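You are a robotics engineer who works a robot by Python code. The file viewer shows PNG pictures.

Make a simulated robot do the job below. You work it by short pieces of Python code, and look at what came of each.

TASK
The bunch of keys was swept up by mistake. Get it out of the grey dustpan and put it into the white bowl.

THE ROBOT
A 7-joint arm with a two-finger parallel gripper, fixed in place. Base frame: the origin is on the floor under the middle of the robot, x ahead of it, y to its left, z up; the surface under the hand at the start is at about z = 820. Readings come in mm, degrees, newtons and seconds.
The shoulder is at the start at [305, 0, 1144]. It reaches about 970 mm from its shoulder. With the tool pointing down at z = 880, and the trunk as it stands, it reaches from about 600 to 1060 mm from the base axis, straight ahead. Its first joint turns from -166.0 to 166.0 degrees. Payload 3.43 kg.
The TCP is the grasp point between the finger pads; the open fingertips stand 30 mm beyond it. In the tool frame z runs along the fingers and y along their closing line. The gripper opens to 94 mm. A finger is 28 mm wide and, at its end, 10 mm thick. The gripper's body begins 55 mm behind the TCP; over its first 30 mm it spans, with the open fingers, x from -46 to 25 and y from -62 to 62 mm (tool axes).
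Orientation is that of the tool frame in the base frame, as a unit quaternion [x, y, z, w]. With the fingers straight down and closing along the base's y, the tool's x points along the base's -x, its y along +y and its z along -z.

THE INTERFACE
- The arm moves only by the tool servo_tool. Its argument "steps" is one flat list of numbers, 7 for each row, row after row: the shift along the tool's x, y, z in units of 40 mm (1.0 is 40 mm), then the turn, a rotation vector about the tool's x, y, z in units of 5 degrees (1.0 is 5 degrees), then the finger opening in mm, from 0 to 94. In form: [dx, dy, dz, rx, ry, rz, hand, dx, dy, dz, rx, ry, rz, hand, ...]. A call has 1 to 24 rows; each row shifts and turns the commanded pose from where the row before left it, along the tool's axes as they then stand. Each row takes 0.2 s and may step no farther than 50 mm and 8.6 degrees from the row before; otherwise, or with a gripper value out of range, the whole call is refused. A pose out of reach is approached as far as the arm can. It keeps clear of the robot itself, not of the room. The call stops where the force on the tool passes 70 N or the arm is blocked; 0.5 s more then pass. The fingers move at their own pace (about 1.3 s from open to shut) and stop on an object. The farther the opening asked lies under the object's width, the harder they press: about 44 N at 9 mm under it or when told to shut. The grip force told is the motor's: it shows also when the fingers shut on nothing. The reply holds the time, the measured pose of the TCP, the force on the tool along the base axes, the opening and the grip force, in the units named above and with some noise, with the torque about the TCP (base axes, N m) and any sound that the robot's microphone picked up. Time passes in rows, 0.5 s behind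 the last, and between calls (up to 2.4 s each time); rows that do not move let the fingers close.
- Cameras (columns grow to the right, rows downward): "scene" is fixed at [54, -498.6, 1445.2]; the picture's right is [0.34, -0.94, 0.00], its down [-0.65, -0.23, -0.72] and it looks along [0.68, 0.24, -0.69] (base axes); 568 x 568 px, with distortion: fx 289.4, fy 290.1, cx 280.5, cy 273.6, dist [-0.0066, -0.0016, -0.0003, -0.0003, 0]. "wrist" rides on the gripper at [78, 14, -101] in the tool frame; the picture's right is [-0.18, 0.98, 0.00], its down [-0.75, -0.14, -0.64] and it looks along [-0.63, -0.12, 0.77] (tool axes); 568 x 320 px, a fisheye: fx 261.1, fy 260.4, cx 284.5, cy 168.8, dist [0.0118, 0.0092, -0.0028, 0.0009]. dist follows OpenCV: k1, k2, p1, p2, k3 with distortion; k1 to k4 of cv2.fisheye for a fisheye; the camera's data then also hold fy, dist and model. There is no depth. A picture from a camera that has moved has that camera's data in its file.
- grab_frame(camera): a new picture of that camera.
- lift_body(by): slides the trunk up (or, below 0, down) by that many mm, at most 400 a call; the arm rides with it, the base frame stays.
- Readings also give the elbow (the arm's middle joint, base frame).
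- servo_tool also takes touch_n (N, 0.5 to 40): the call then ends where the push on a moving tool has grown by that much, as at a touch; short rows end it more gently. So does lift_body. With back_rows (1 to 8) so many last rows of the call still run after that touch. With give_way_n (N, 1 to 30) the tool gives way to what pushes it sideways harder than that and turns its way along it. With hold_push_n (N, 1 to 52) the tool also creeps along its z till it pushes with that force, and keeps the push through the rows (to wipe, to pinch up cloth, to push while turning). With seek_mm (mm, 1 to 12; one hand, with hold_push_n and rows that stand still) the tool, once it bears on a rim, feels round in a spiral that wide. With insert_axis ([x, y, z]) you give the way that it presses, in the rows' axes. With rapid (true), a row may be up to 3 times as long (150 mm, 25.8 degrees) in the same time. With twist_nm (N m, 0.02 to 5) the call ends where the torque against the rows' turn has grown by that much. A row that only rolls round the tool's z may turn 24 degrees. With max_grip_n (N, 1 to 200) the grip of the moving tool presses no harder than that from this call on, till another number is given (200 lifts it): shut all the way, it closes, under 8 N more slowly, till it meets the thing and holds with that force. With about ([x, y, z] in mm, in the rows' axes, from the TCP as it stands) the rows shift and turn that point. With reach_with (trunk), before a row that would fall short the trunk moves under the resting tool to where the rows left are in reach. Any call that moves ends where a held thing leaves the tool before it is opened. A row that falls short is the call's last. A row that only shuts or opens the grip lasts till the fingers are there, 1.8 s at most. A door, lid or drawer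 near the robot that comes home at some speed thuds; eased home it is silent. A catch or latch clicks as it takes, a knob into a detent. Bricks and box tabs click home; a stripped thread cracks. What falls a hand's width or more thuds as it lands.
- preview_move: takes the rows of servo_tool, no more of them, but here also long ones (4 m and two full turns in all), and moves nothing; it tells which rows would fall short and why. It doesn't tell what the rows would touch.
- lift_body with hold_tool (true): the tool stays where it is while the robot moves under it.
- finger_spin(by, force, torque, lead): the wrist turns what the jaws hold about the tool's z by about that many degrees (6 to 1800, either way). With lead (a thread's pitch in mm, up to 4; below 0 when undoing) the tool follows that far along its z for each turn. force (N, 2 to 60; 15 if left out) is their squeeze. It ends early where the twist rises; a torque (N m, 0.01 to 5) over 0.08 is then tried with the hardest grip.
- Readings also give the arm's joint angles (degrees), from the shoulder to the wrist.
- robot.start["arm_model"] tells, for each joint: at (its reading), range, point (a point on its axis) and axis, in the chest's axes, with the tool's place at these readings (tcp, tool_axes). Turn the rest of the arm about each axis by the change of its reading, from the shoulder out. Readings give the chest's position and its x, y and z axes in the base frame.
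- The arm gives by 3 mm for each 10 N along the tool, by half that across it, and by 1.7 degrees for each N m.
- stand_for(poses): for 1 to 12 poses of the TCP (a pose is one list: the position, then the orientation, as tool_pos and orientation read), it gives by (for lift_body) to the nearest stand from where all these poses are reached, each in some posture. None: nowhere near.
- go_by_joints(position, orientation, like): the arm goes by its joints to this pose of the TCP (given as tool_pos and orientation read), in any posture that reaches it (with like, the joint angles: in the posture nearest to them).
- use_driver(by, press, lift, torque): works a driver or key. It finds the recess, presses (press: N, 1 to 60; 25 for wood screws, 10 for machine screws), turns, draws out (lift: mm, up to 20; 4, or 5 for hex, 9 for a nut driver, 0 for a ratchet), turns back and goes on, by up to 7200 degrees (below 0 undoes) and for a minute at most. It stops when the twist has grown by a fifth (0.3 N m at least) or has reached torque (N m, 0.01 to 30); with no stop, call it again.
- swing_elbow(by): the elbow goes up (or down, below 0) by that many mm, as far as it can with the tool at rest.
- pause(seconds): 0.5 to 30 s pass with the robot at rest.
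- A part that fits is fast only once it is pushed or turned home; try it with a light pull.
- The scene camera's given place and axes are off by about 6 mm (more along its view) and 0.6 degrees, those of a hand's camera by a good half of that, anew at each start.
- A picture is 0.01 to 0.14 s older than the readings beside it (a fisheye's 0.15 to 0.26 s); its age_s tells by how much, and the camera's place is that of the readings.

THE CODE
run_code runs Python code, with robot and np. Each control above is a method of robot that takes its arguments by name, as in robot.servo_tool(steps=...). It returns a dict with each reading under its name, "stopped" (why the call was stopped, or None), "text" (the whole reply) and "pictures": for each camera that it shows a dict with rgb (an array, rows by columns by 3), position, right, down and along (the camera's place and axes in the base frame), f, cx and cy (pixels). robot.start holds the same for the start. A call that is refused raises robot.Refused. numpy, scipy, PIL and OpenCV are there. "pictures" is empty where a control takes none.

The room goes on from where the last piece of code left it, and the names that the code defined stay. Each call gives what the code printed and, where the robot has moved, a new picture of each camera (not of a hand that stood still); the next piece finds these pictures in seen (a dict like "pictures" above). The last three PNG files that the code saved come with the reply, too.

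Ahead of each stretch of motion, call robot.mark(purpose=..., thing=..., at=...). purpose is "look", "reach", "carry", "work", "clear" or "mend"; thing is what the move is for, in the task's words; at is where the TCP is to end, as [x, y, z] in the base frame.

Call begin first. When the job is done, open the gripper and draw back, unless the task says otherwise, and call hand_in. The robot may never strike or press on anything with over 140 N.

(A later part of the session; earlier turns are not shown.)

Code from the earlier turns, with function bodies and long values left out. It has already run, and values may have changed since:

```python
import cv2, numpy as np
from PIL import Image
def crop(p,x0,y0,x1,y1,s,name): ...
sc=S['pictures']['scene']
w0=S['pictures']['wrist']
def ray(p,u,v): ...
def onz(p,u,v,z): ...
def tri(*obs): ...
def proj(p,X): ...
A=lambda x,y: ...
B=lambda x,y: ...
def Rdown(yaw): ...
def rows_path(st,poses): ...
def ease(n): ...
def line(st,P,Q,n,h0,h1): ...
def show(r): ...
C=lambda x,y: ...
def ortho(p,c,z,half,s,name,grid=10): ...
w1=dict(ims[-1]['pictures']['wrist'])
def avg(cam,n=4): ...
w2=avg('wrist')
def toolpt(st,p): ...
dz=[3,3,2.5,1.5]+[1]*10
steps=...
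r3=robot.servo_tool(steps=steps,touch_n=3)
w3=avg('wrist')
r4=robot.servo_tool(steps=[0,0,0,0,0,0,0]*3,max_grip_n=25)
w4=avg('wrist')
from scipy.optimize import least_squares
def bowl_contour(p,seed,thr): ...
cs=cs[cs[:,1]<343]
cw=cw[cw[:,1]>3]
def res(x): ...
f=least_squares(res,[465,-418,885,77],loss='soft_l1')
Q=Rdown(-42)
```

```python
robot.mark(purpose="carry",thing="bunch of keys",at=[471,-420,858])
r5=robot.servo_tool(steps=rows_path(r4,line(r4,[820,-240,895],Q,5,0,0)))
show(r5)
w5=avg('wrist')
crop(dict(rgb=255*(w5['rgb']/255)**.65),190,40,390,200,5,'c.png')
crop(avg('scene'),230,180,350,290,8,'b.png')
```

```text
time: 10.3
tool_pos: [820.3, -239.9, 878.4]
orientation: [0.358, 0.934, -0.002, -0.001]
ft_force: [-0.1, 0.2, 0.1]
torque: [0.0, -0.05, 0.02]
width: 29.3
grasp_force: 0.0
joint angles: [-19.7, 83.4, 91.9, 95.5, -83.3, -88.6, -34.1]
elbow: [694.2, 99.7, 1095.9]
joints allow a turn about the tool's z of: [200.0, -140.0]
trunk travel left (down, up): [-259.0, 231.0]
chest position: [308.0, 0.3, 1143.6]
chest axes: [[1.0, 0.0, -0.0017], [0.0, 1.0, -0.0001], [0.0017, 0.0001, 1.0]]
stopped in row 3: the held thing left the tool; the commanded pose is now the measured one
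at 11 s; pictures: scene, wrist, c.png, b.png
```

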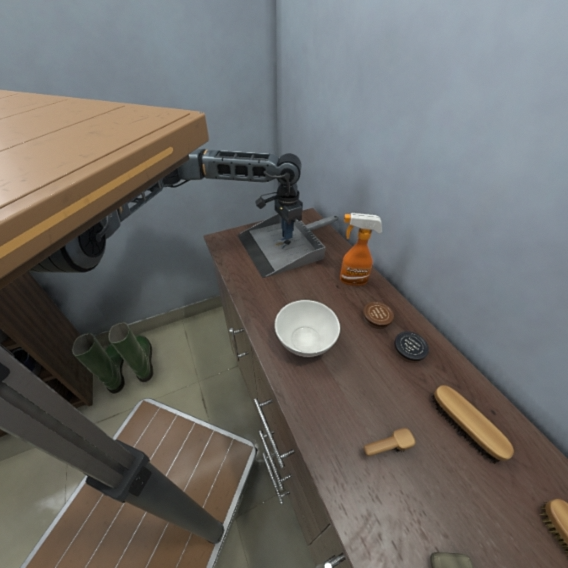

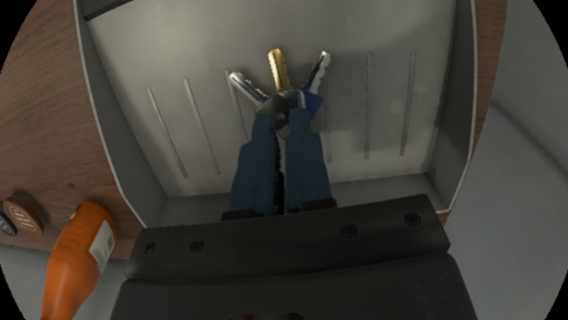

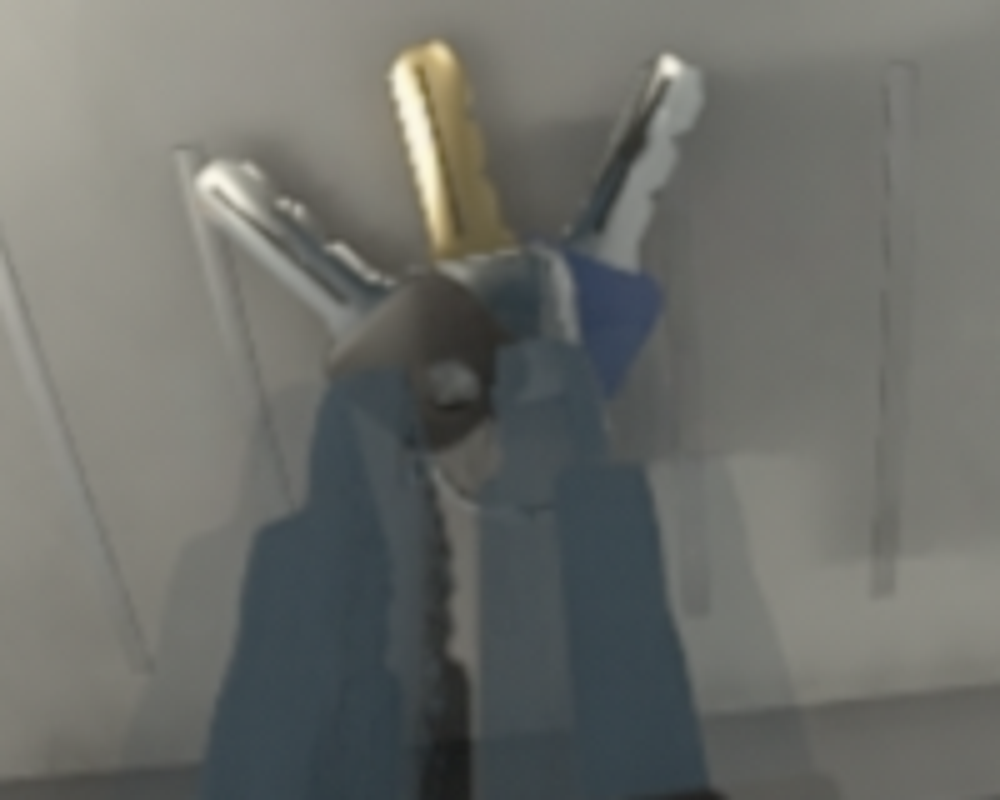

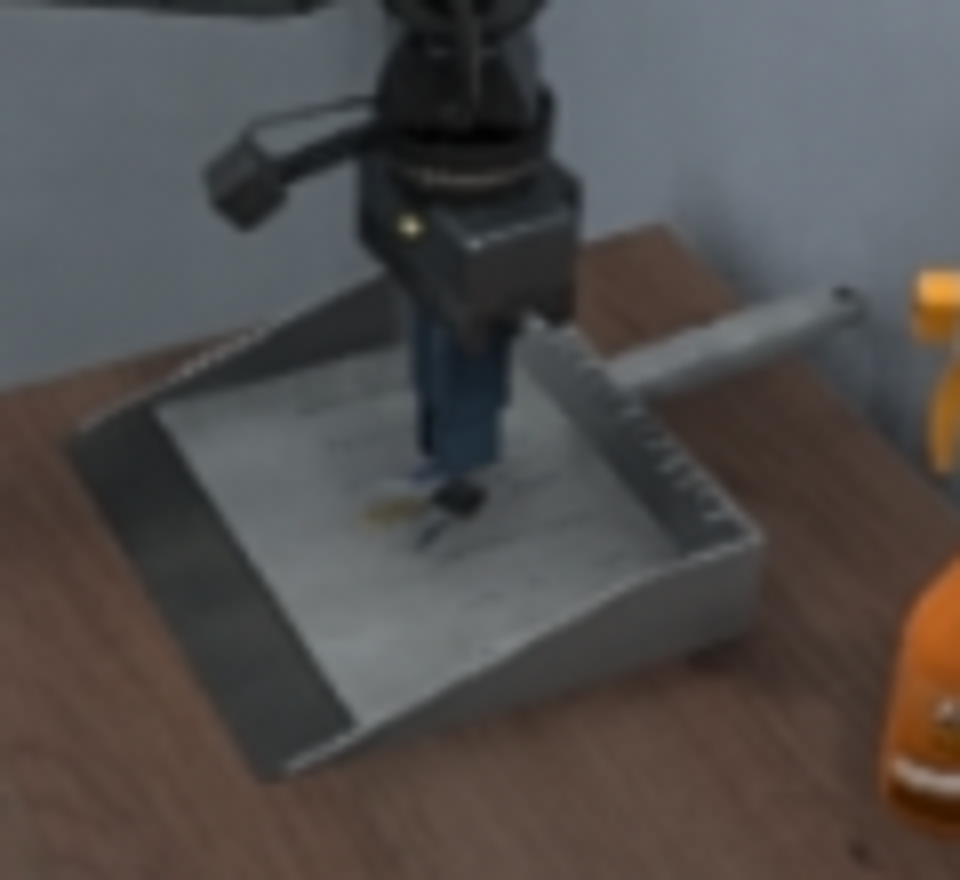

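```python
w6=avg('wrist',6); print(w6['position'])
o=[ortho(w,(820,-240),824,60,4,None) for w in (w2,w3,w4,w6)]
Image.fromarray(np.vstack([np.hstack(o[:2]),np.hstack(o[2:])])).save('a.png')
def enh(w,box,s):
    x0,y0,x1,y1=box
    a=np.clip(255*(np.asarray(w['rgb'],float)[y0:y1,x0:x1]/170)**.7,0,255).astype(np.uint8)
    return cv2.resize(a,None,fx=s,fy=s,interpolation=cv2.INTER_LANCZOS4)
Image.fromarray(np.vstack([enh(w,(205,90,365,175),7) for w in (w3,w4)])).save('b.png')
Image.fromarray(enh(w6,(215,35,345,145),8)).save('c.png')
```

```text
[ 772.7 -177.7  977.6]
at 11 s; pictures: a.png, b.png, c.png
```

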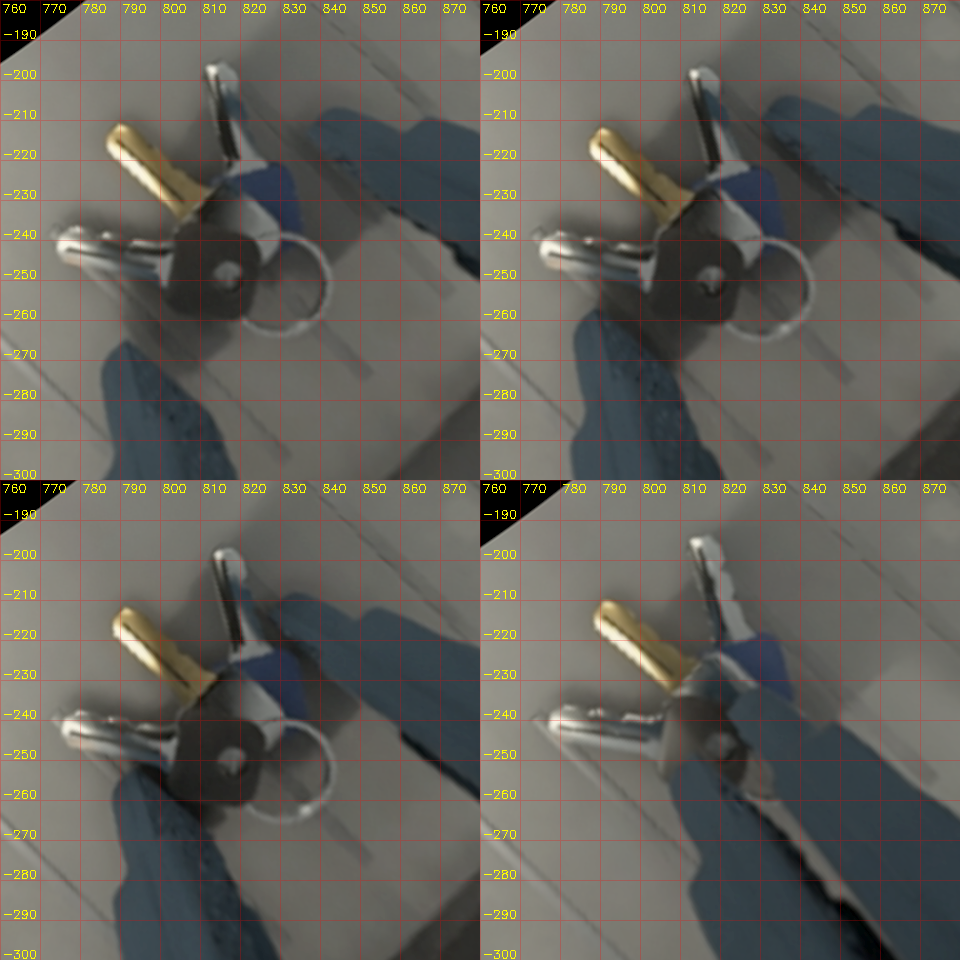

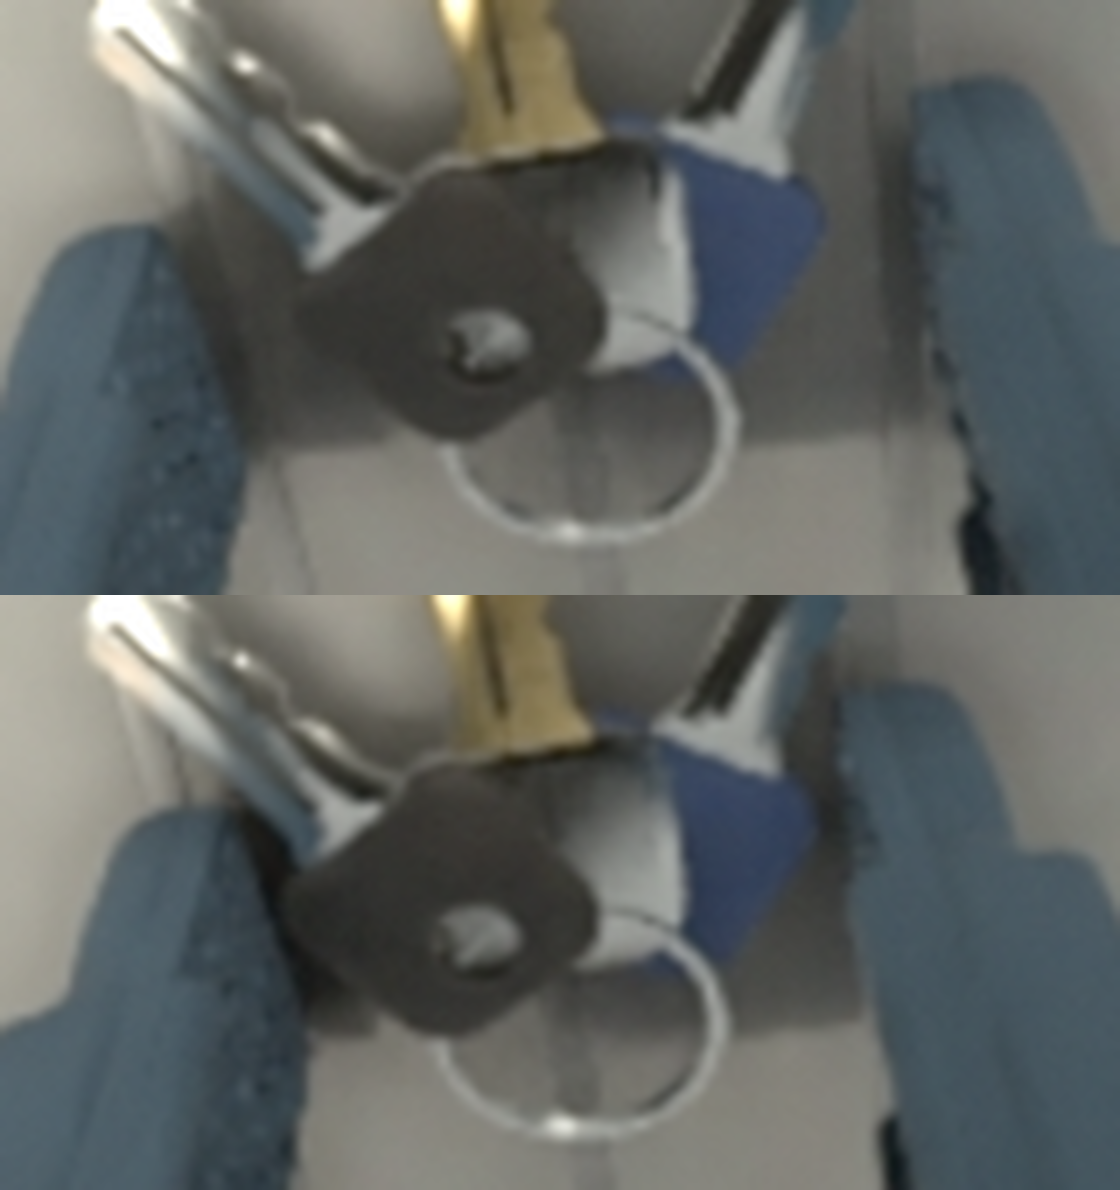

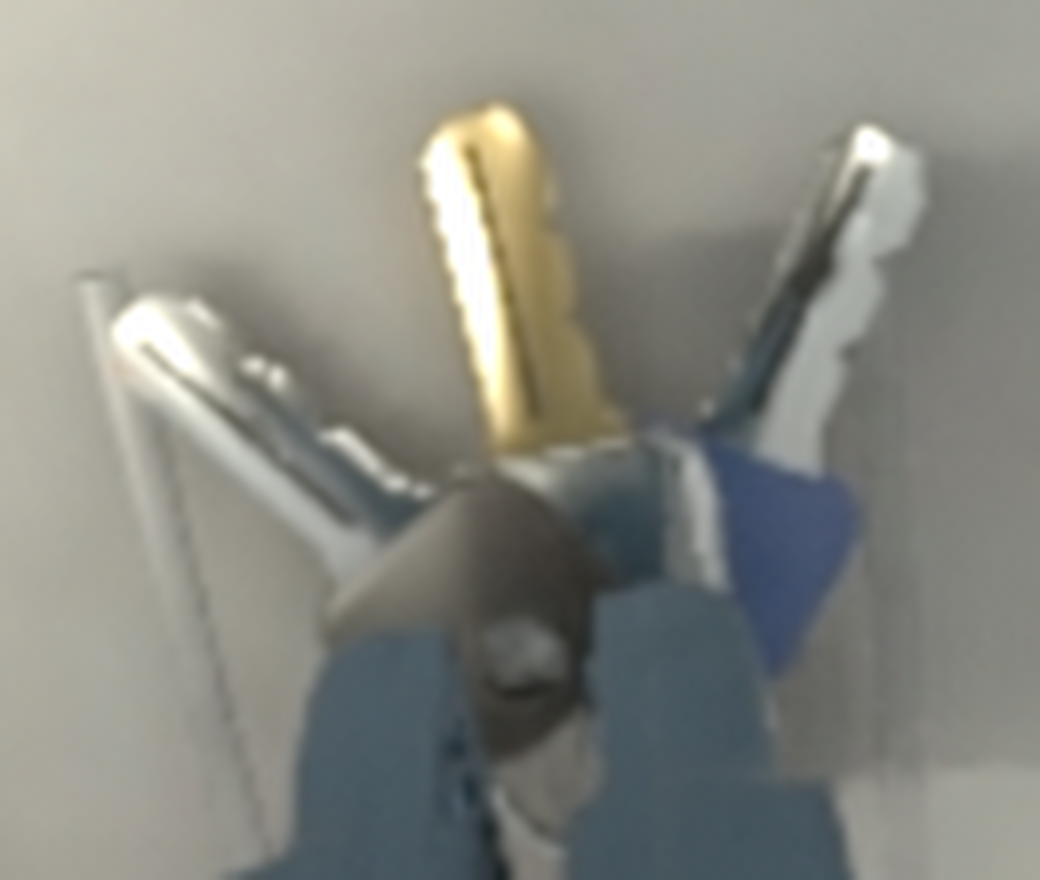

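```python
a_=np.array([-0.743,0.669,0]); b_=np.array([0.669,0.743,0]); c_=np.array([820,-240,0.])
def orth2(p,z,hb,a0,a1,s):
    nb=int(2*hb*s); na=int((a1-a0)*s)
    jj,ii=np.meshgrid(np.arange(nb),np.arange(na))
    X=c_+[0,0,z]+(-hb+jj/s)[...,None]*b_+(a1-ii/s)[...,None]*a_
    uv=proj(p,X.reshape(-1,3)).reshape(na,nb,2).astype(np.float32)
    return cv2.remap(np.asarray(p['rgb']).astype(np.float32),uv[...,0],uv[...,1],cv2.INTER_CUBIC)
g8=lambda im:np.clip(255*(np.clip(im,0,255)/170)**.8,0,255).astype(np.uint8)
Image.fromarray(np.vstack([g8(orth2(w,824,125,-60,50,4)) for w in (w1,w2,w3)])).save('a.png')
Image.fromarray(np.vstack([np.hstack([g8(orth2(w,824,50,-30,50,7)) for w in ws]) for ws in ((w1,w2),(w3,w4))])).save('b.png')
from scipy.ndimage import gaussian_filter1d as gf
from scipy.signal import find_peaks
for n,w in dict(w1=w1,w2=w2,w3=w3,w4=w4,w6=w6).items():
    im=orth2(w,824,125,10,28,8).mean((0,2)); d=gf(im,3)-gf(im,25)
    pk,_=find_peaks(d,height=1.2); pn,_=find_peaks(-d,height=1.5)
    print(n,w['position'],[(round(k/8-125,1)) for k in pk if abs(k/8-125)>45],[(round(k/8-125,1)) for k in pn if abs(k/8-125)>45])
```

```text
w1 [ 762.4 -182.4 1013.1] [np.float64(-117.6), np.float64(-102.5), np.float64(-90.1), np.float64(-61.0), np.float64(58.0), np.float64(83.8), np.float64(91.4), np.float64(111.9)] [np.float64(-120.2), np.float64(-107.8), np.float64(-92.8), np.float64(-87.9), np.float64(-63.5), np.float64(-58.4), np.float64(56.0), np.float64(85.9), np.float64(89.0), np.float64(117.9)]
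w2 [ 772.  -178.8  967.6] [np.float64(-116.0), np.float64(-101.0), np.float64(-88.8), np.float64(-59.8), np.float64(60.6), np.float64(83.0), np.float64(90.1), np.float64(110.8), np.float64(122.0)] [np.float64(-118.6), np.float64(-106.1), np.float64(-91.2), np.float64(-86.8), np.float64(-62.2), np.float64(-57.6), np.float64(55.6), np.float64(84.9), np.float64(88.0), np.float64(113.9), np.float64(115.9)]
w3 [ 771.3 -178.   955. ] [np.float64(-116.1), np.float64(-101.2), np.float64(-88.8), np.float64(-59.8), np.float64(60.1), np.float64(82.5), np.float64(89.4), np.float64(109.9), np.float64(120.4)] [np.float64(-118.8), np.float64(-106.0), np.float64(-91.2), np.float64(-86.8), np.float64(-62.2), np.float64(-57.8), np.float64(55.2), np.float64(84.4), np.float64(87.2), np.float64(113.2), np.float64(115.0)]
w4 [ 771.5 -177.1  955.2] [np.float64(-116.4), np.float64(-101.9), np.float64(-89.1), np.float64(-60.1), np.float64(56.5), np.float64(82.2), np.float64(89.2), np.float64(109.8), np.float64(120.4)] [np.float64(-119.0), np.float64(-106.2), np.float64(-91.8), np.float64(-87.1), np.float64(-62.9), np.float64(-58.1), np.float64(54.9), np.float64(84.1), np.float64(87.2), np.float64(115.0)]
w6 [ 772.7 -177.7  977.6] [np.float64(-116.4), np.float64(-101.5), np.float64(-89.1), np.float64(-60.4), np.float64(56.4), np.float64(81.9), np.float64(89.0), np.float64(109.5)] [np.float64(-119.1), np.float64(-106.8), np.float64(-91.6), np.float64(-87.1), np.float64(-62.9), np.float64(-58.0), np.float64(54.6), np.float64(83.8), np.float64(87.0), np.float64(112.8), np.float64(114.9)]
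at 11 s; pictures: a.png, b.png
```

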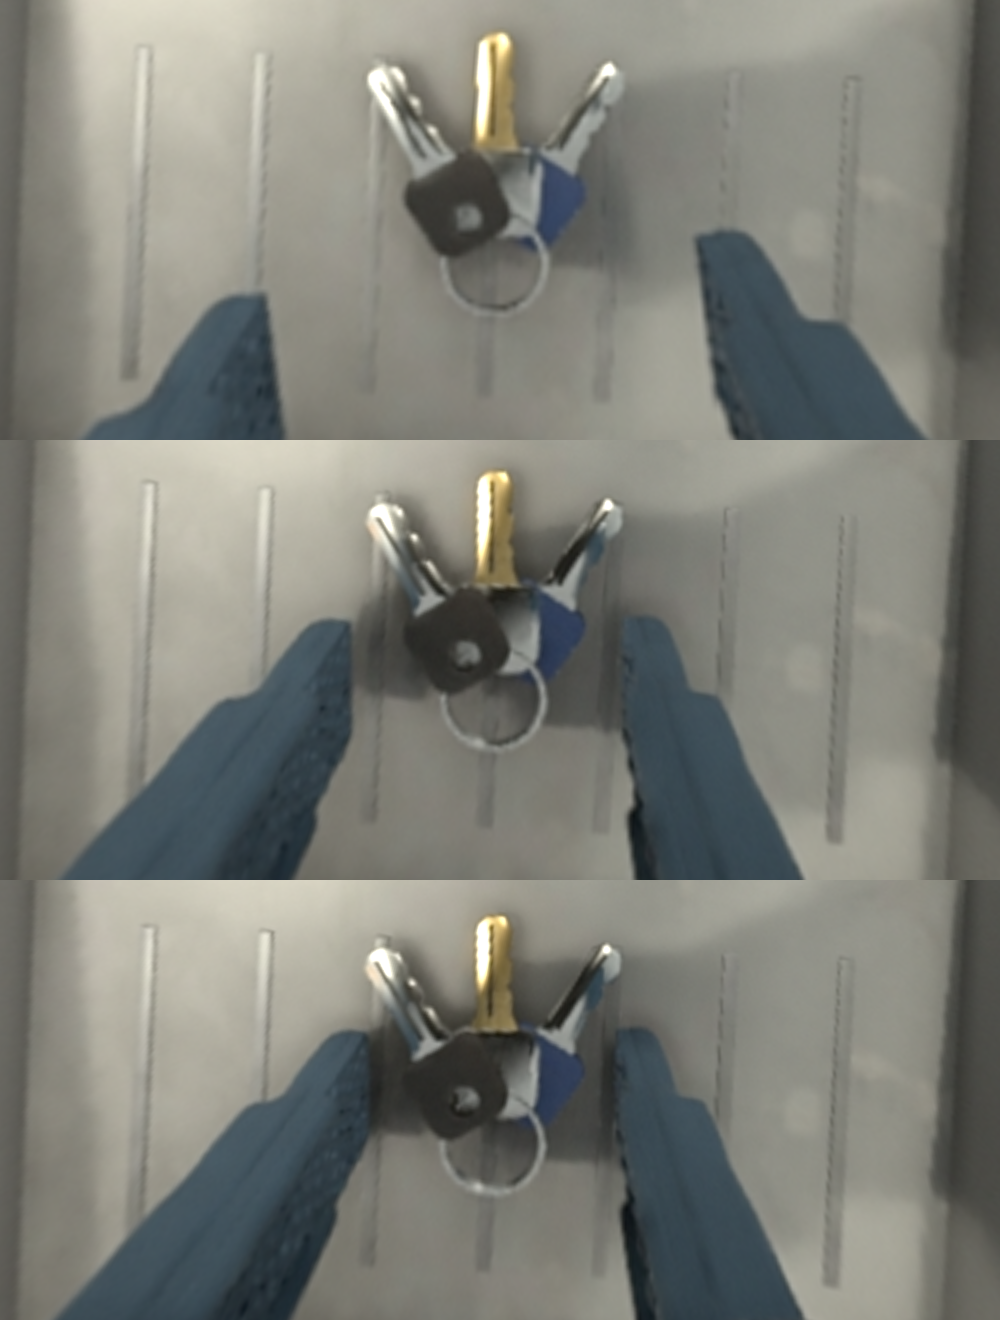

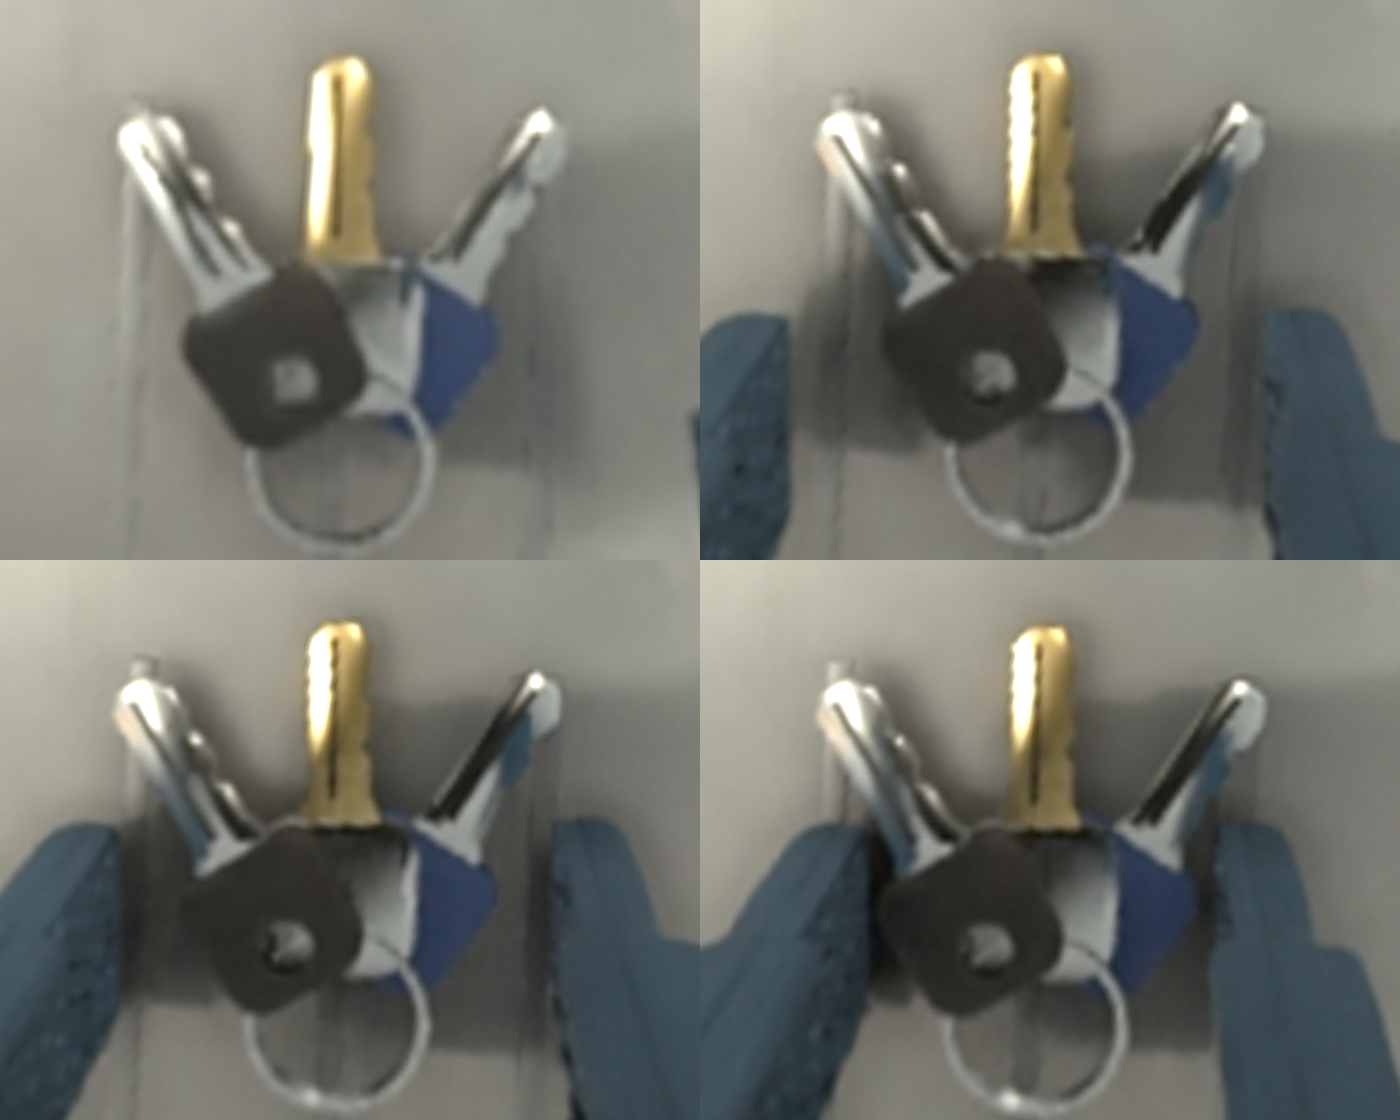

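```python
ortho(w6,(815,-240),831,50,9,'a.png'); ortho(w3,(815,-240),831,50,9,'b.png');
st=robot.preview_move(steps=[0,0,0,0,0,57/5,84]); print(st['text']); print(st.keys())
```

```text
every row is in reach
dict_keys(['stopped', 'text', 'every row is in reach', 'pictures'])
at 11 s; pictures: scene, wrist, a.png, b.png
```

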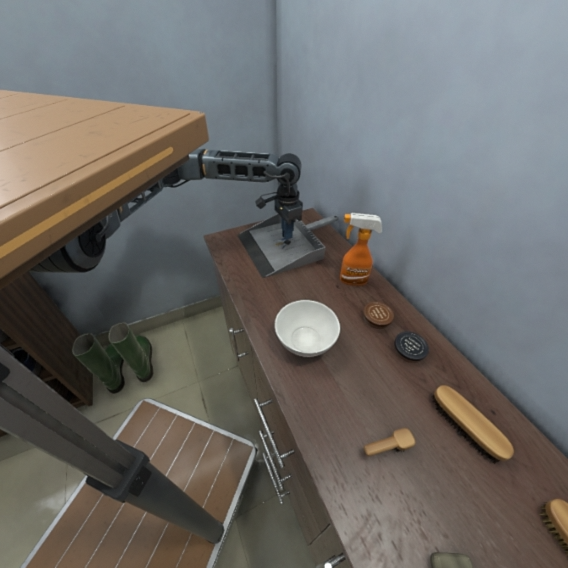

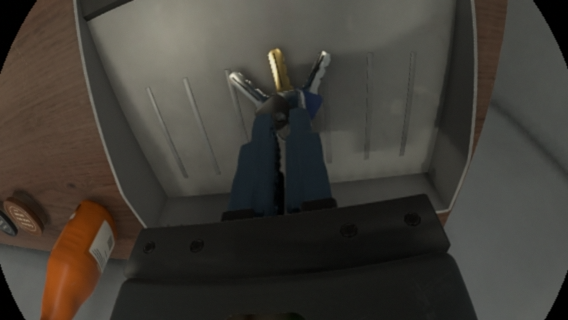

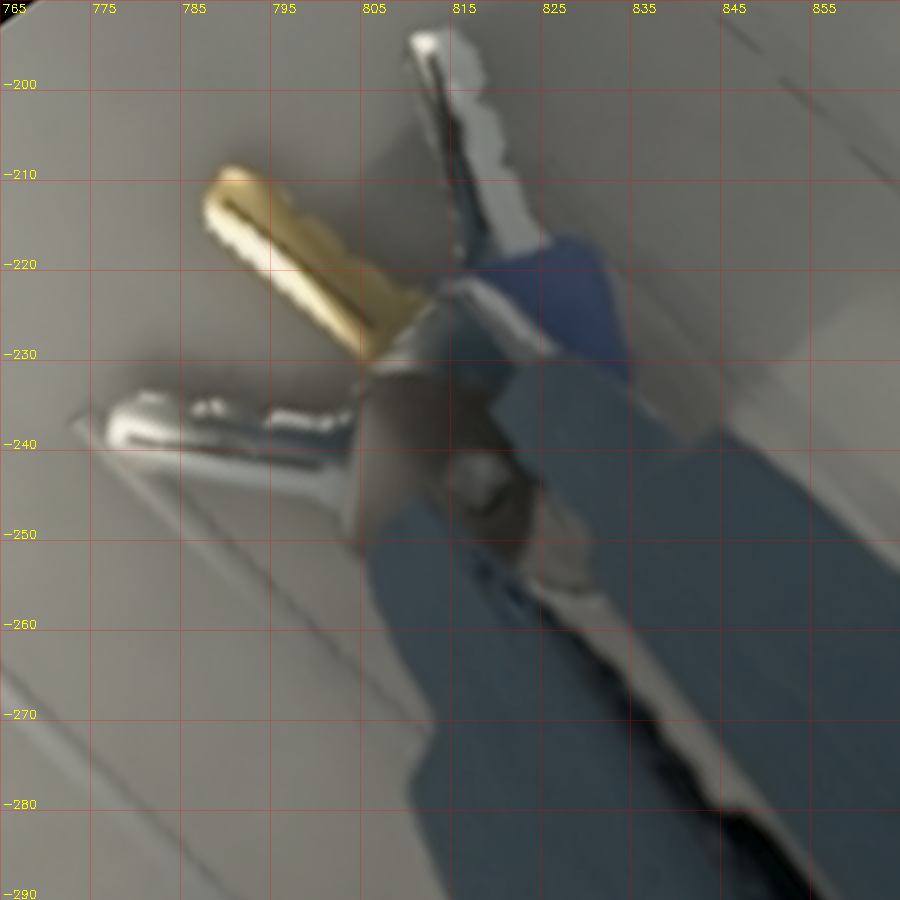

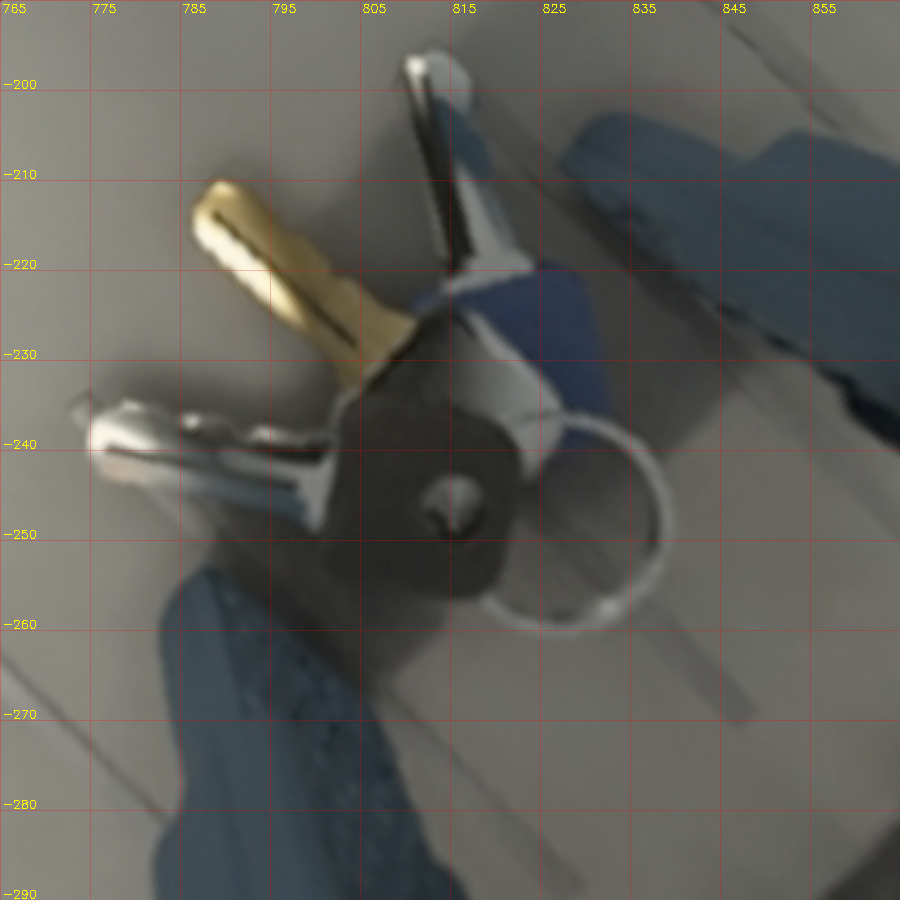

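```python
Q=Rdown(-98.5)
st=dict(tool_pos=[820.3,-239.8,877.5],orientation=r5['orientation'])
robot.mark(purpose="mend",thing="bunch of keys",at=[811,-244,854])
ps=[(P,q,82) for P,q,h in line(st,[811,-244.3,868],Q,11,82,82)]
r7=robot.servo_tool(steps=rows_path(st,ps)); show(r7)
w7=avg('wrist'); print(w7['position'])
ortho(w7,(815,-240),830,50,9,'a.png')
Image.fromarray(enh(w7,(170,50,410,200),5)).save('c.png')
```

```text
time: 13.7
tool_pos: [812.0, -244.2, 868.0]
orientation: [0.757, 0.653, 0.0, -0.001]
ft_force: [0.2, 0.2, 0.3]
torque: [-0.02, 0.0, 0.03]
width: 82.5
grasp_force: 0.1
joint angles: [-19.2, 84.9, 94.3, 96.5, -84.4, -86.4, 20.7]
elbow: [693.9, 95.3, 1103.1]
joints allow a turn about the tool's z of: [150.0, -200.0]
trunk travel left (down, up): [-259.0, 231.0]
chest position: [306.4, 0.7, 1140.6]
chest axes: [[1.0, 0.0, -0.0017], [0.0, 1.0, -0.0001], [0.0017, 0.0001, 1.0]]
[ 836.4 -169.7  969.4]
at 14 s; pictures: scene, wrist, a.png, c.png
```

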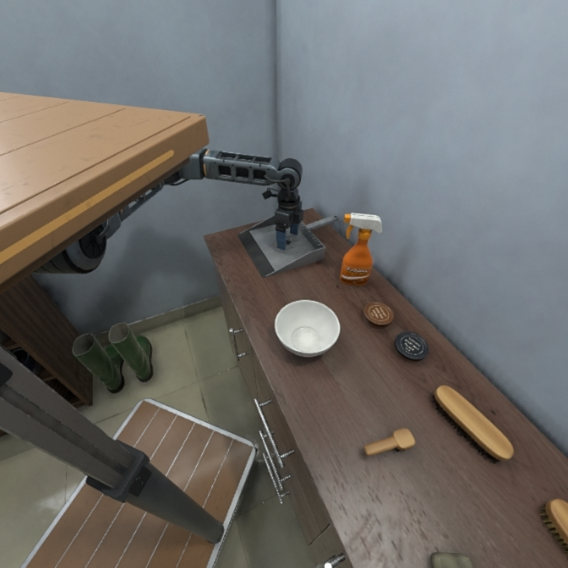

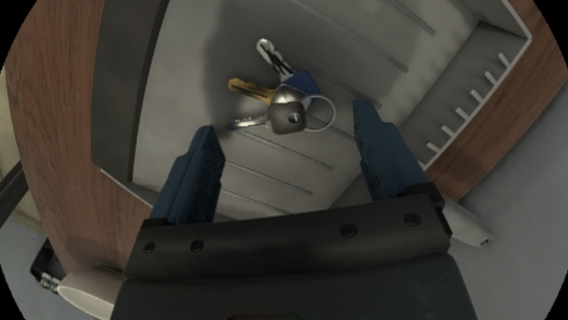

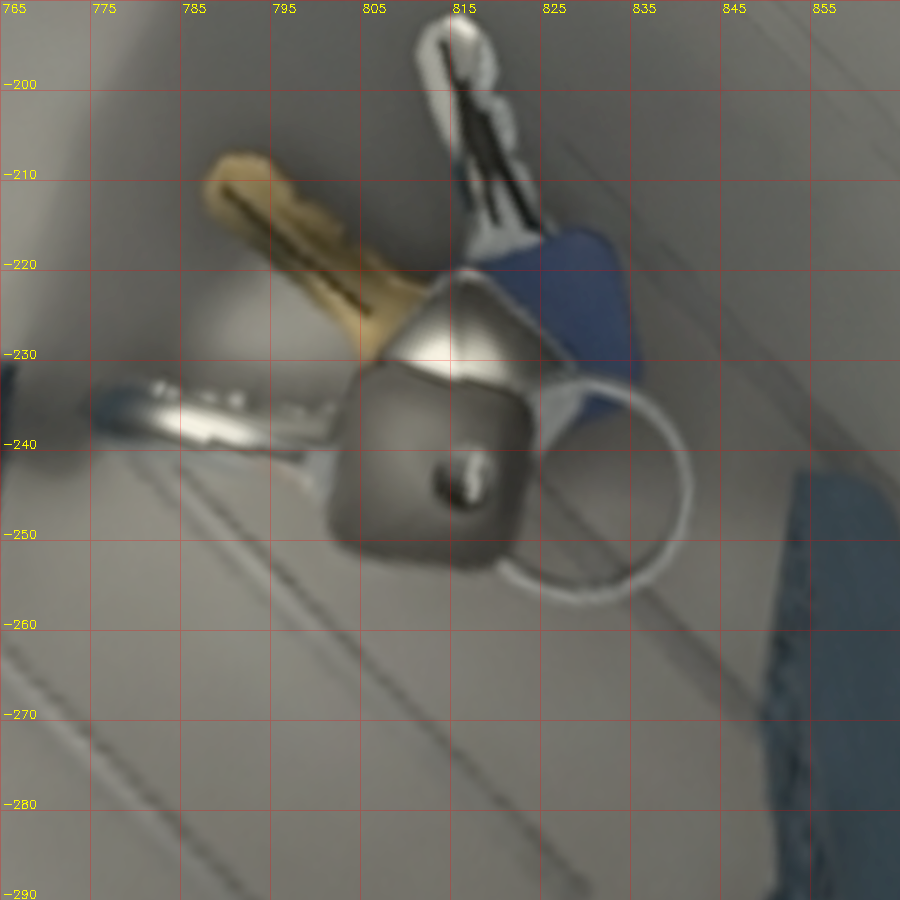

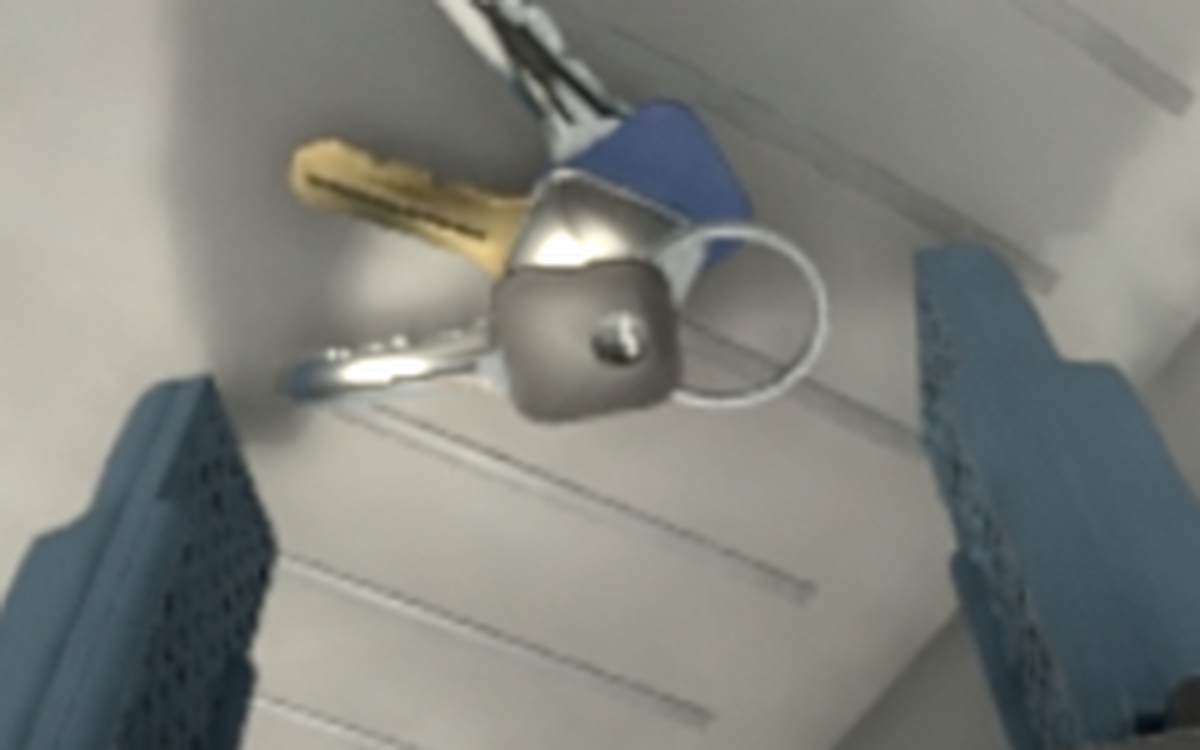

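```python
dz=[4,4,3,1.5]+[0.8]*7
steps=[]
for i,d in enumerate(dz): steps+=[0,(-0.67/40 if i<3 else 0),d/40,0,0,0,82]
r8=robot.servo_tool(steps=steps,touch_n=4)
show(r8)
w8=avg('wrist'); print(w8['position'])
ortho(w8,(810,-240),826,55,8,'a.png')
Image.fromarray(enh(w8,(170,50,410,200),5)).save('c.png')
```

```text
time: 15.8
tool_pos: [809.0, -244.3, 853.8]
orientation: [0.757, 0.653, 0.0, -0.002]
ft_force: [0.2, -0.3, -0.4]
torque: [-0.01, 0.02, -0.01]
width: 82.5
grasp_force: 0.0
joint angles: [-19.2, 83.6, 95.2, 96.6, -83.1, -85.8, 20.5]
elbow: [695.2, 95.3, 1093.4]
joints allow a turn about the tool's z of: [150.0, -200.0]
trunk travel left (down, up): [-256.0, 234.0]
chest position: [306.4, 0.7, 1140.6]
chest axes: [[1.0, 0.0, -0.0017], [0.0, 1.0, -0.0001], [0.0017, 0.0001, 1.0]]
stopped in row 8: the force on the tool changed by as much as was asked; the commanded pose now lies on the row's line, as far along as the tool got
[ 833.9 -170.4  954.5]
at 16 s; pictures: scene, wrist, a.png, c.png
```

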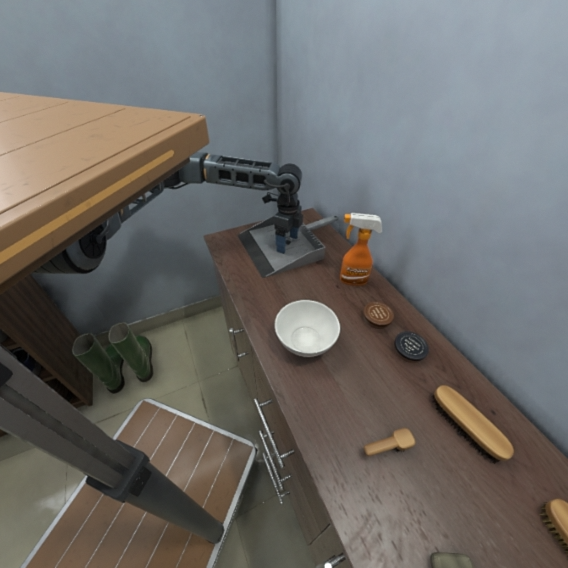

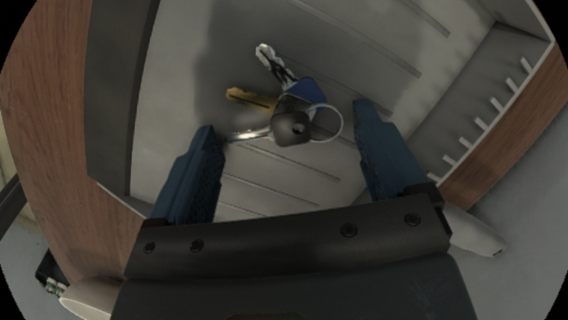

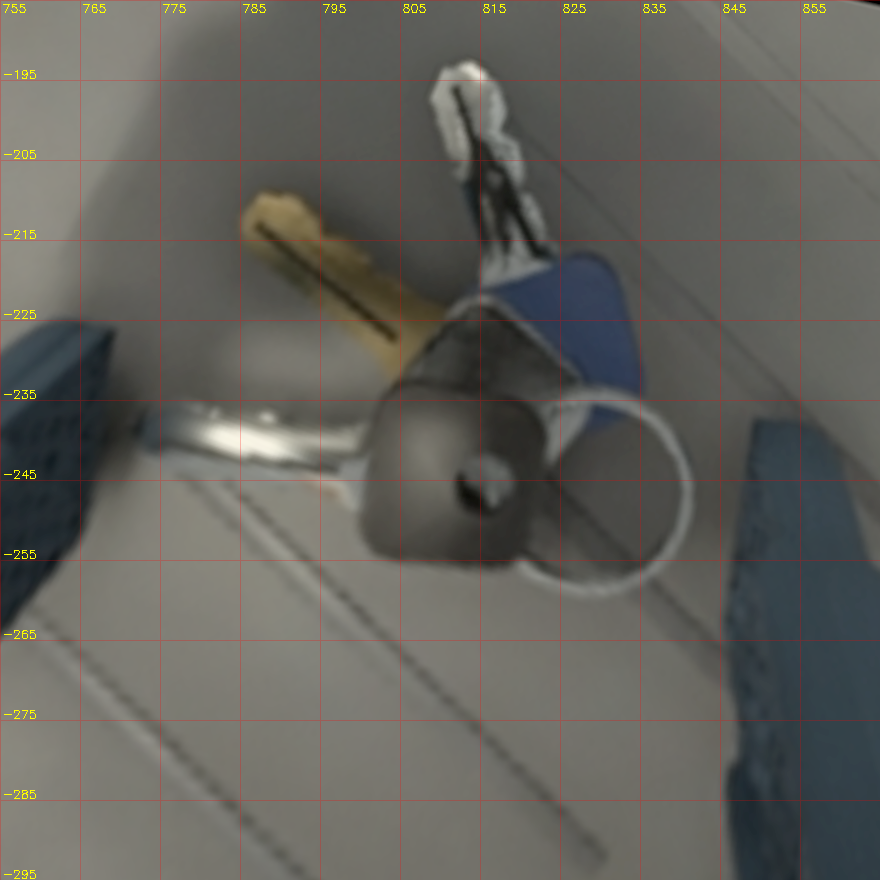

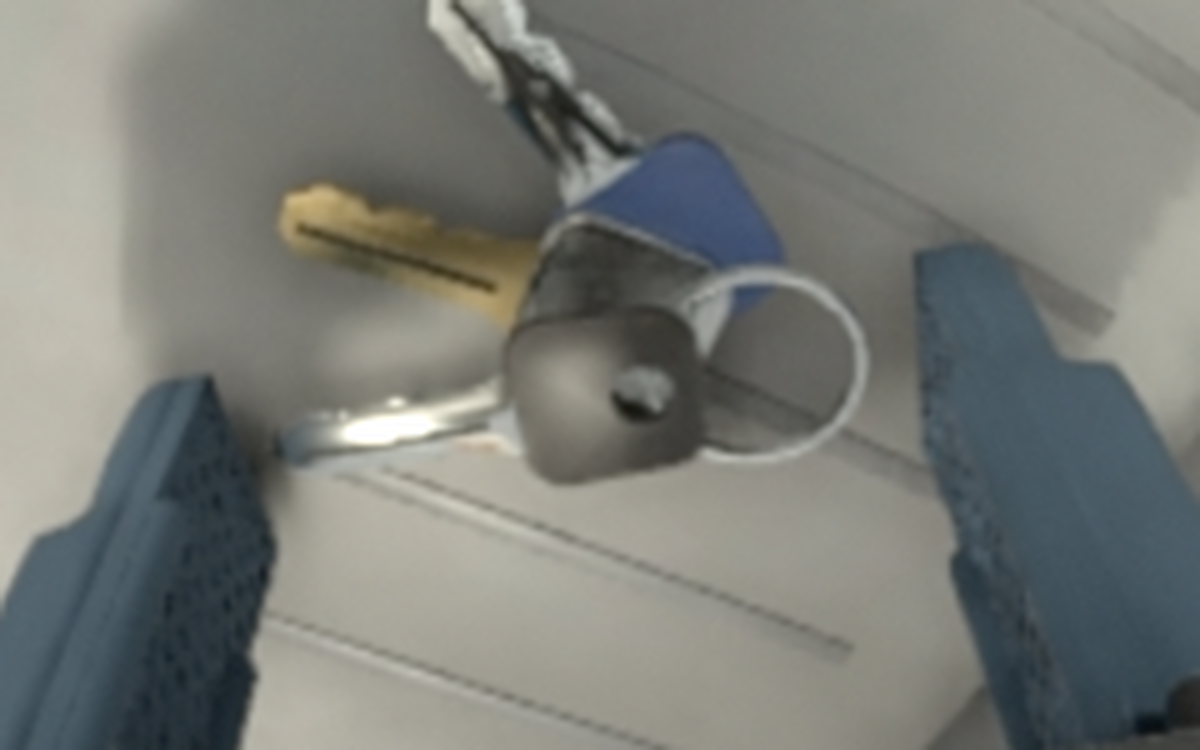

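```python
r9=robot.servo_tool(steps=[0,0,0,0,0,0,0]*3,max_grip_n=15)
show(r9)
w9=avg('wrist'); print(w9['position'])
ortho(w9,(810,-240),826,55,8,'a.png')
Image.fromarray(enh(w9,(170,50,410,200),5)).save('c.png')
```

```text
time: 17.9
tool_pos: [808.8, -244.2, 853.7]
orientation: [0.757, 0.653, 0.0, -0.001]
ft_force: [0.8, 0.7, 2.6]
mean force: [0.34, -0.03, 1.43]
torque: [0.02, -0.04, 0.05]
width: 68.9
grasp_force: 13.0
joint angles: [-19.3, 83.6, 95.1, 96.7, -83.0, -85.8, 20.5]
elbow: [695.2, 95.3, 1093.4]
joints allow a turn about the tool's z of: [150.0, -200.0]
trunk travel left (down, up): [-256.0, 234.0]
chest position: [306.4, 0.7, 1140.6]
chest axes: [[1.0, 0.0, -0.0016], [0.0, 1.0, -0.0001], [0.0016, 0.0001, 1.0]]
[ 833.7 -170.2  954.4]
at 18 s; pictures: scene, wrist, a.png, c.png
```

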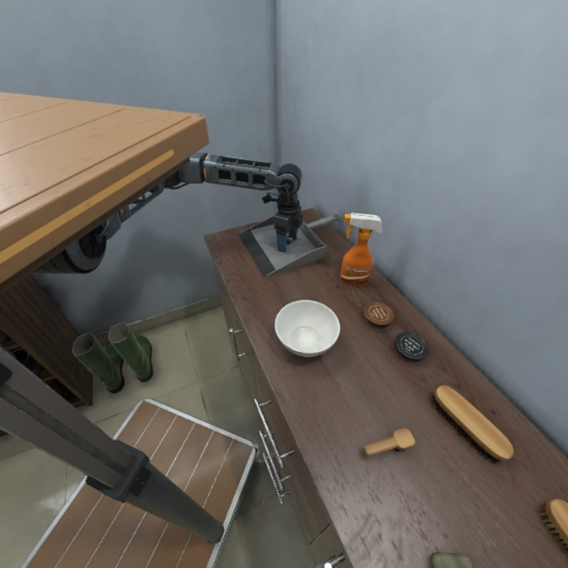

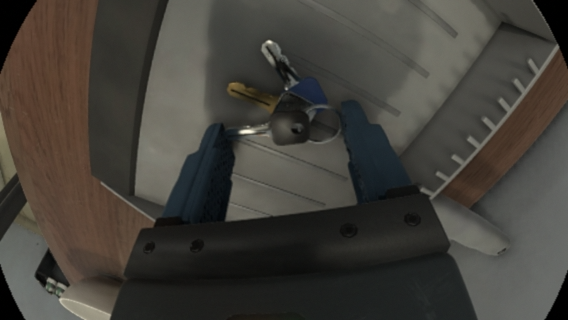

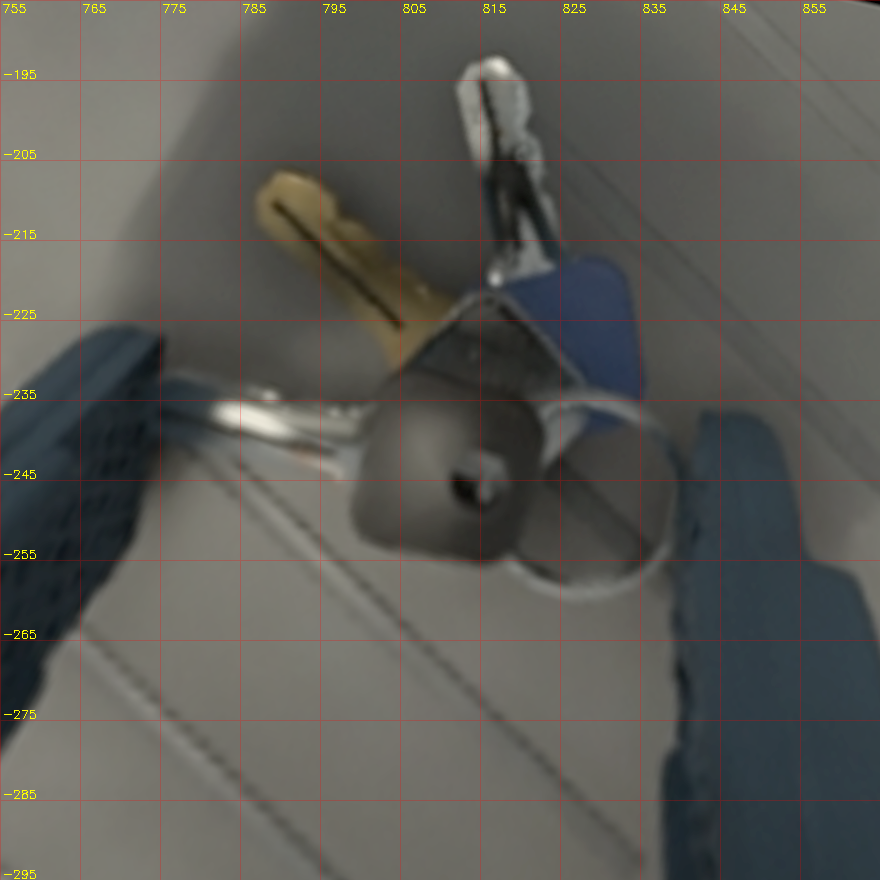

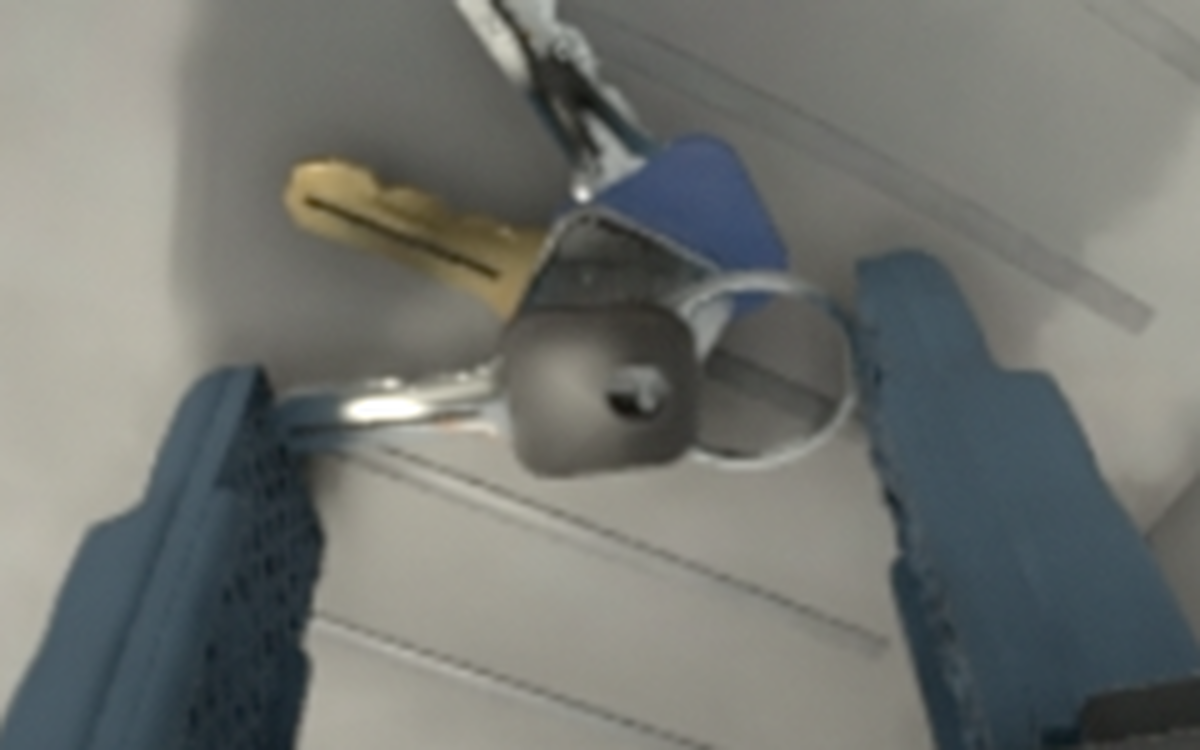

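```python
robot.mark(purpose="carry",thing="bunch of keys",at=[467,-420,862])
r10=robot.servo_tool(steps=rows_path(r9,line(r9,[808.8,-244.2,888],Q,7,0,0)))
show(r10)
w10=avg('wrist',3)
Image.fromarray(enh(w10,(170,30,410,200),5)).save('c.png')
crop(avg('scene',2),230,180,350,290,8,'b.png')
```

```text
time: 19.9
tool_pos: [809.0, -242.7, 888.4]
orientation: [0.757, 0.653, 0.0, 0.003]
ft_force: [0.3, -0.1, -0.2]
torque: [0.0, 0.01, -0.01]
width: 61.4
grasp_force: 0.1
joint angles: [-19.8, 85.5, 92.2, 97.9, -85.0, -88.1, 20.1]
elbow: [694.5, 98.5, 1109.1]
joints allow a turn about the tool's z of: [150.0, -200.0]
trunk travel left (down, up): [-256.0, 234.0]
chest position: [306.4, 0.7, 1140.6]
chest axes: [[1.0, 0.0, -0.0017], [0.0, 1.0, -0.0001], [0.0017, 0.0001, 1.0]]
stopped in row 7: the held thing left the tool; the commanded pose is now the measured one
at 23 s; pictures: scene, wrist, c.png, b.png
```

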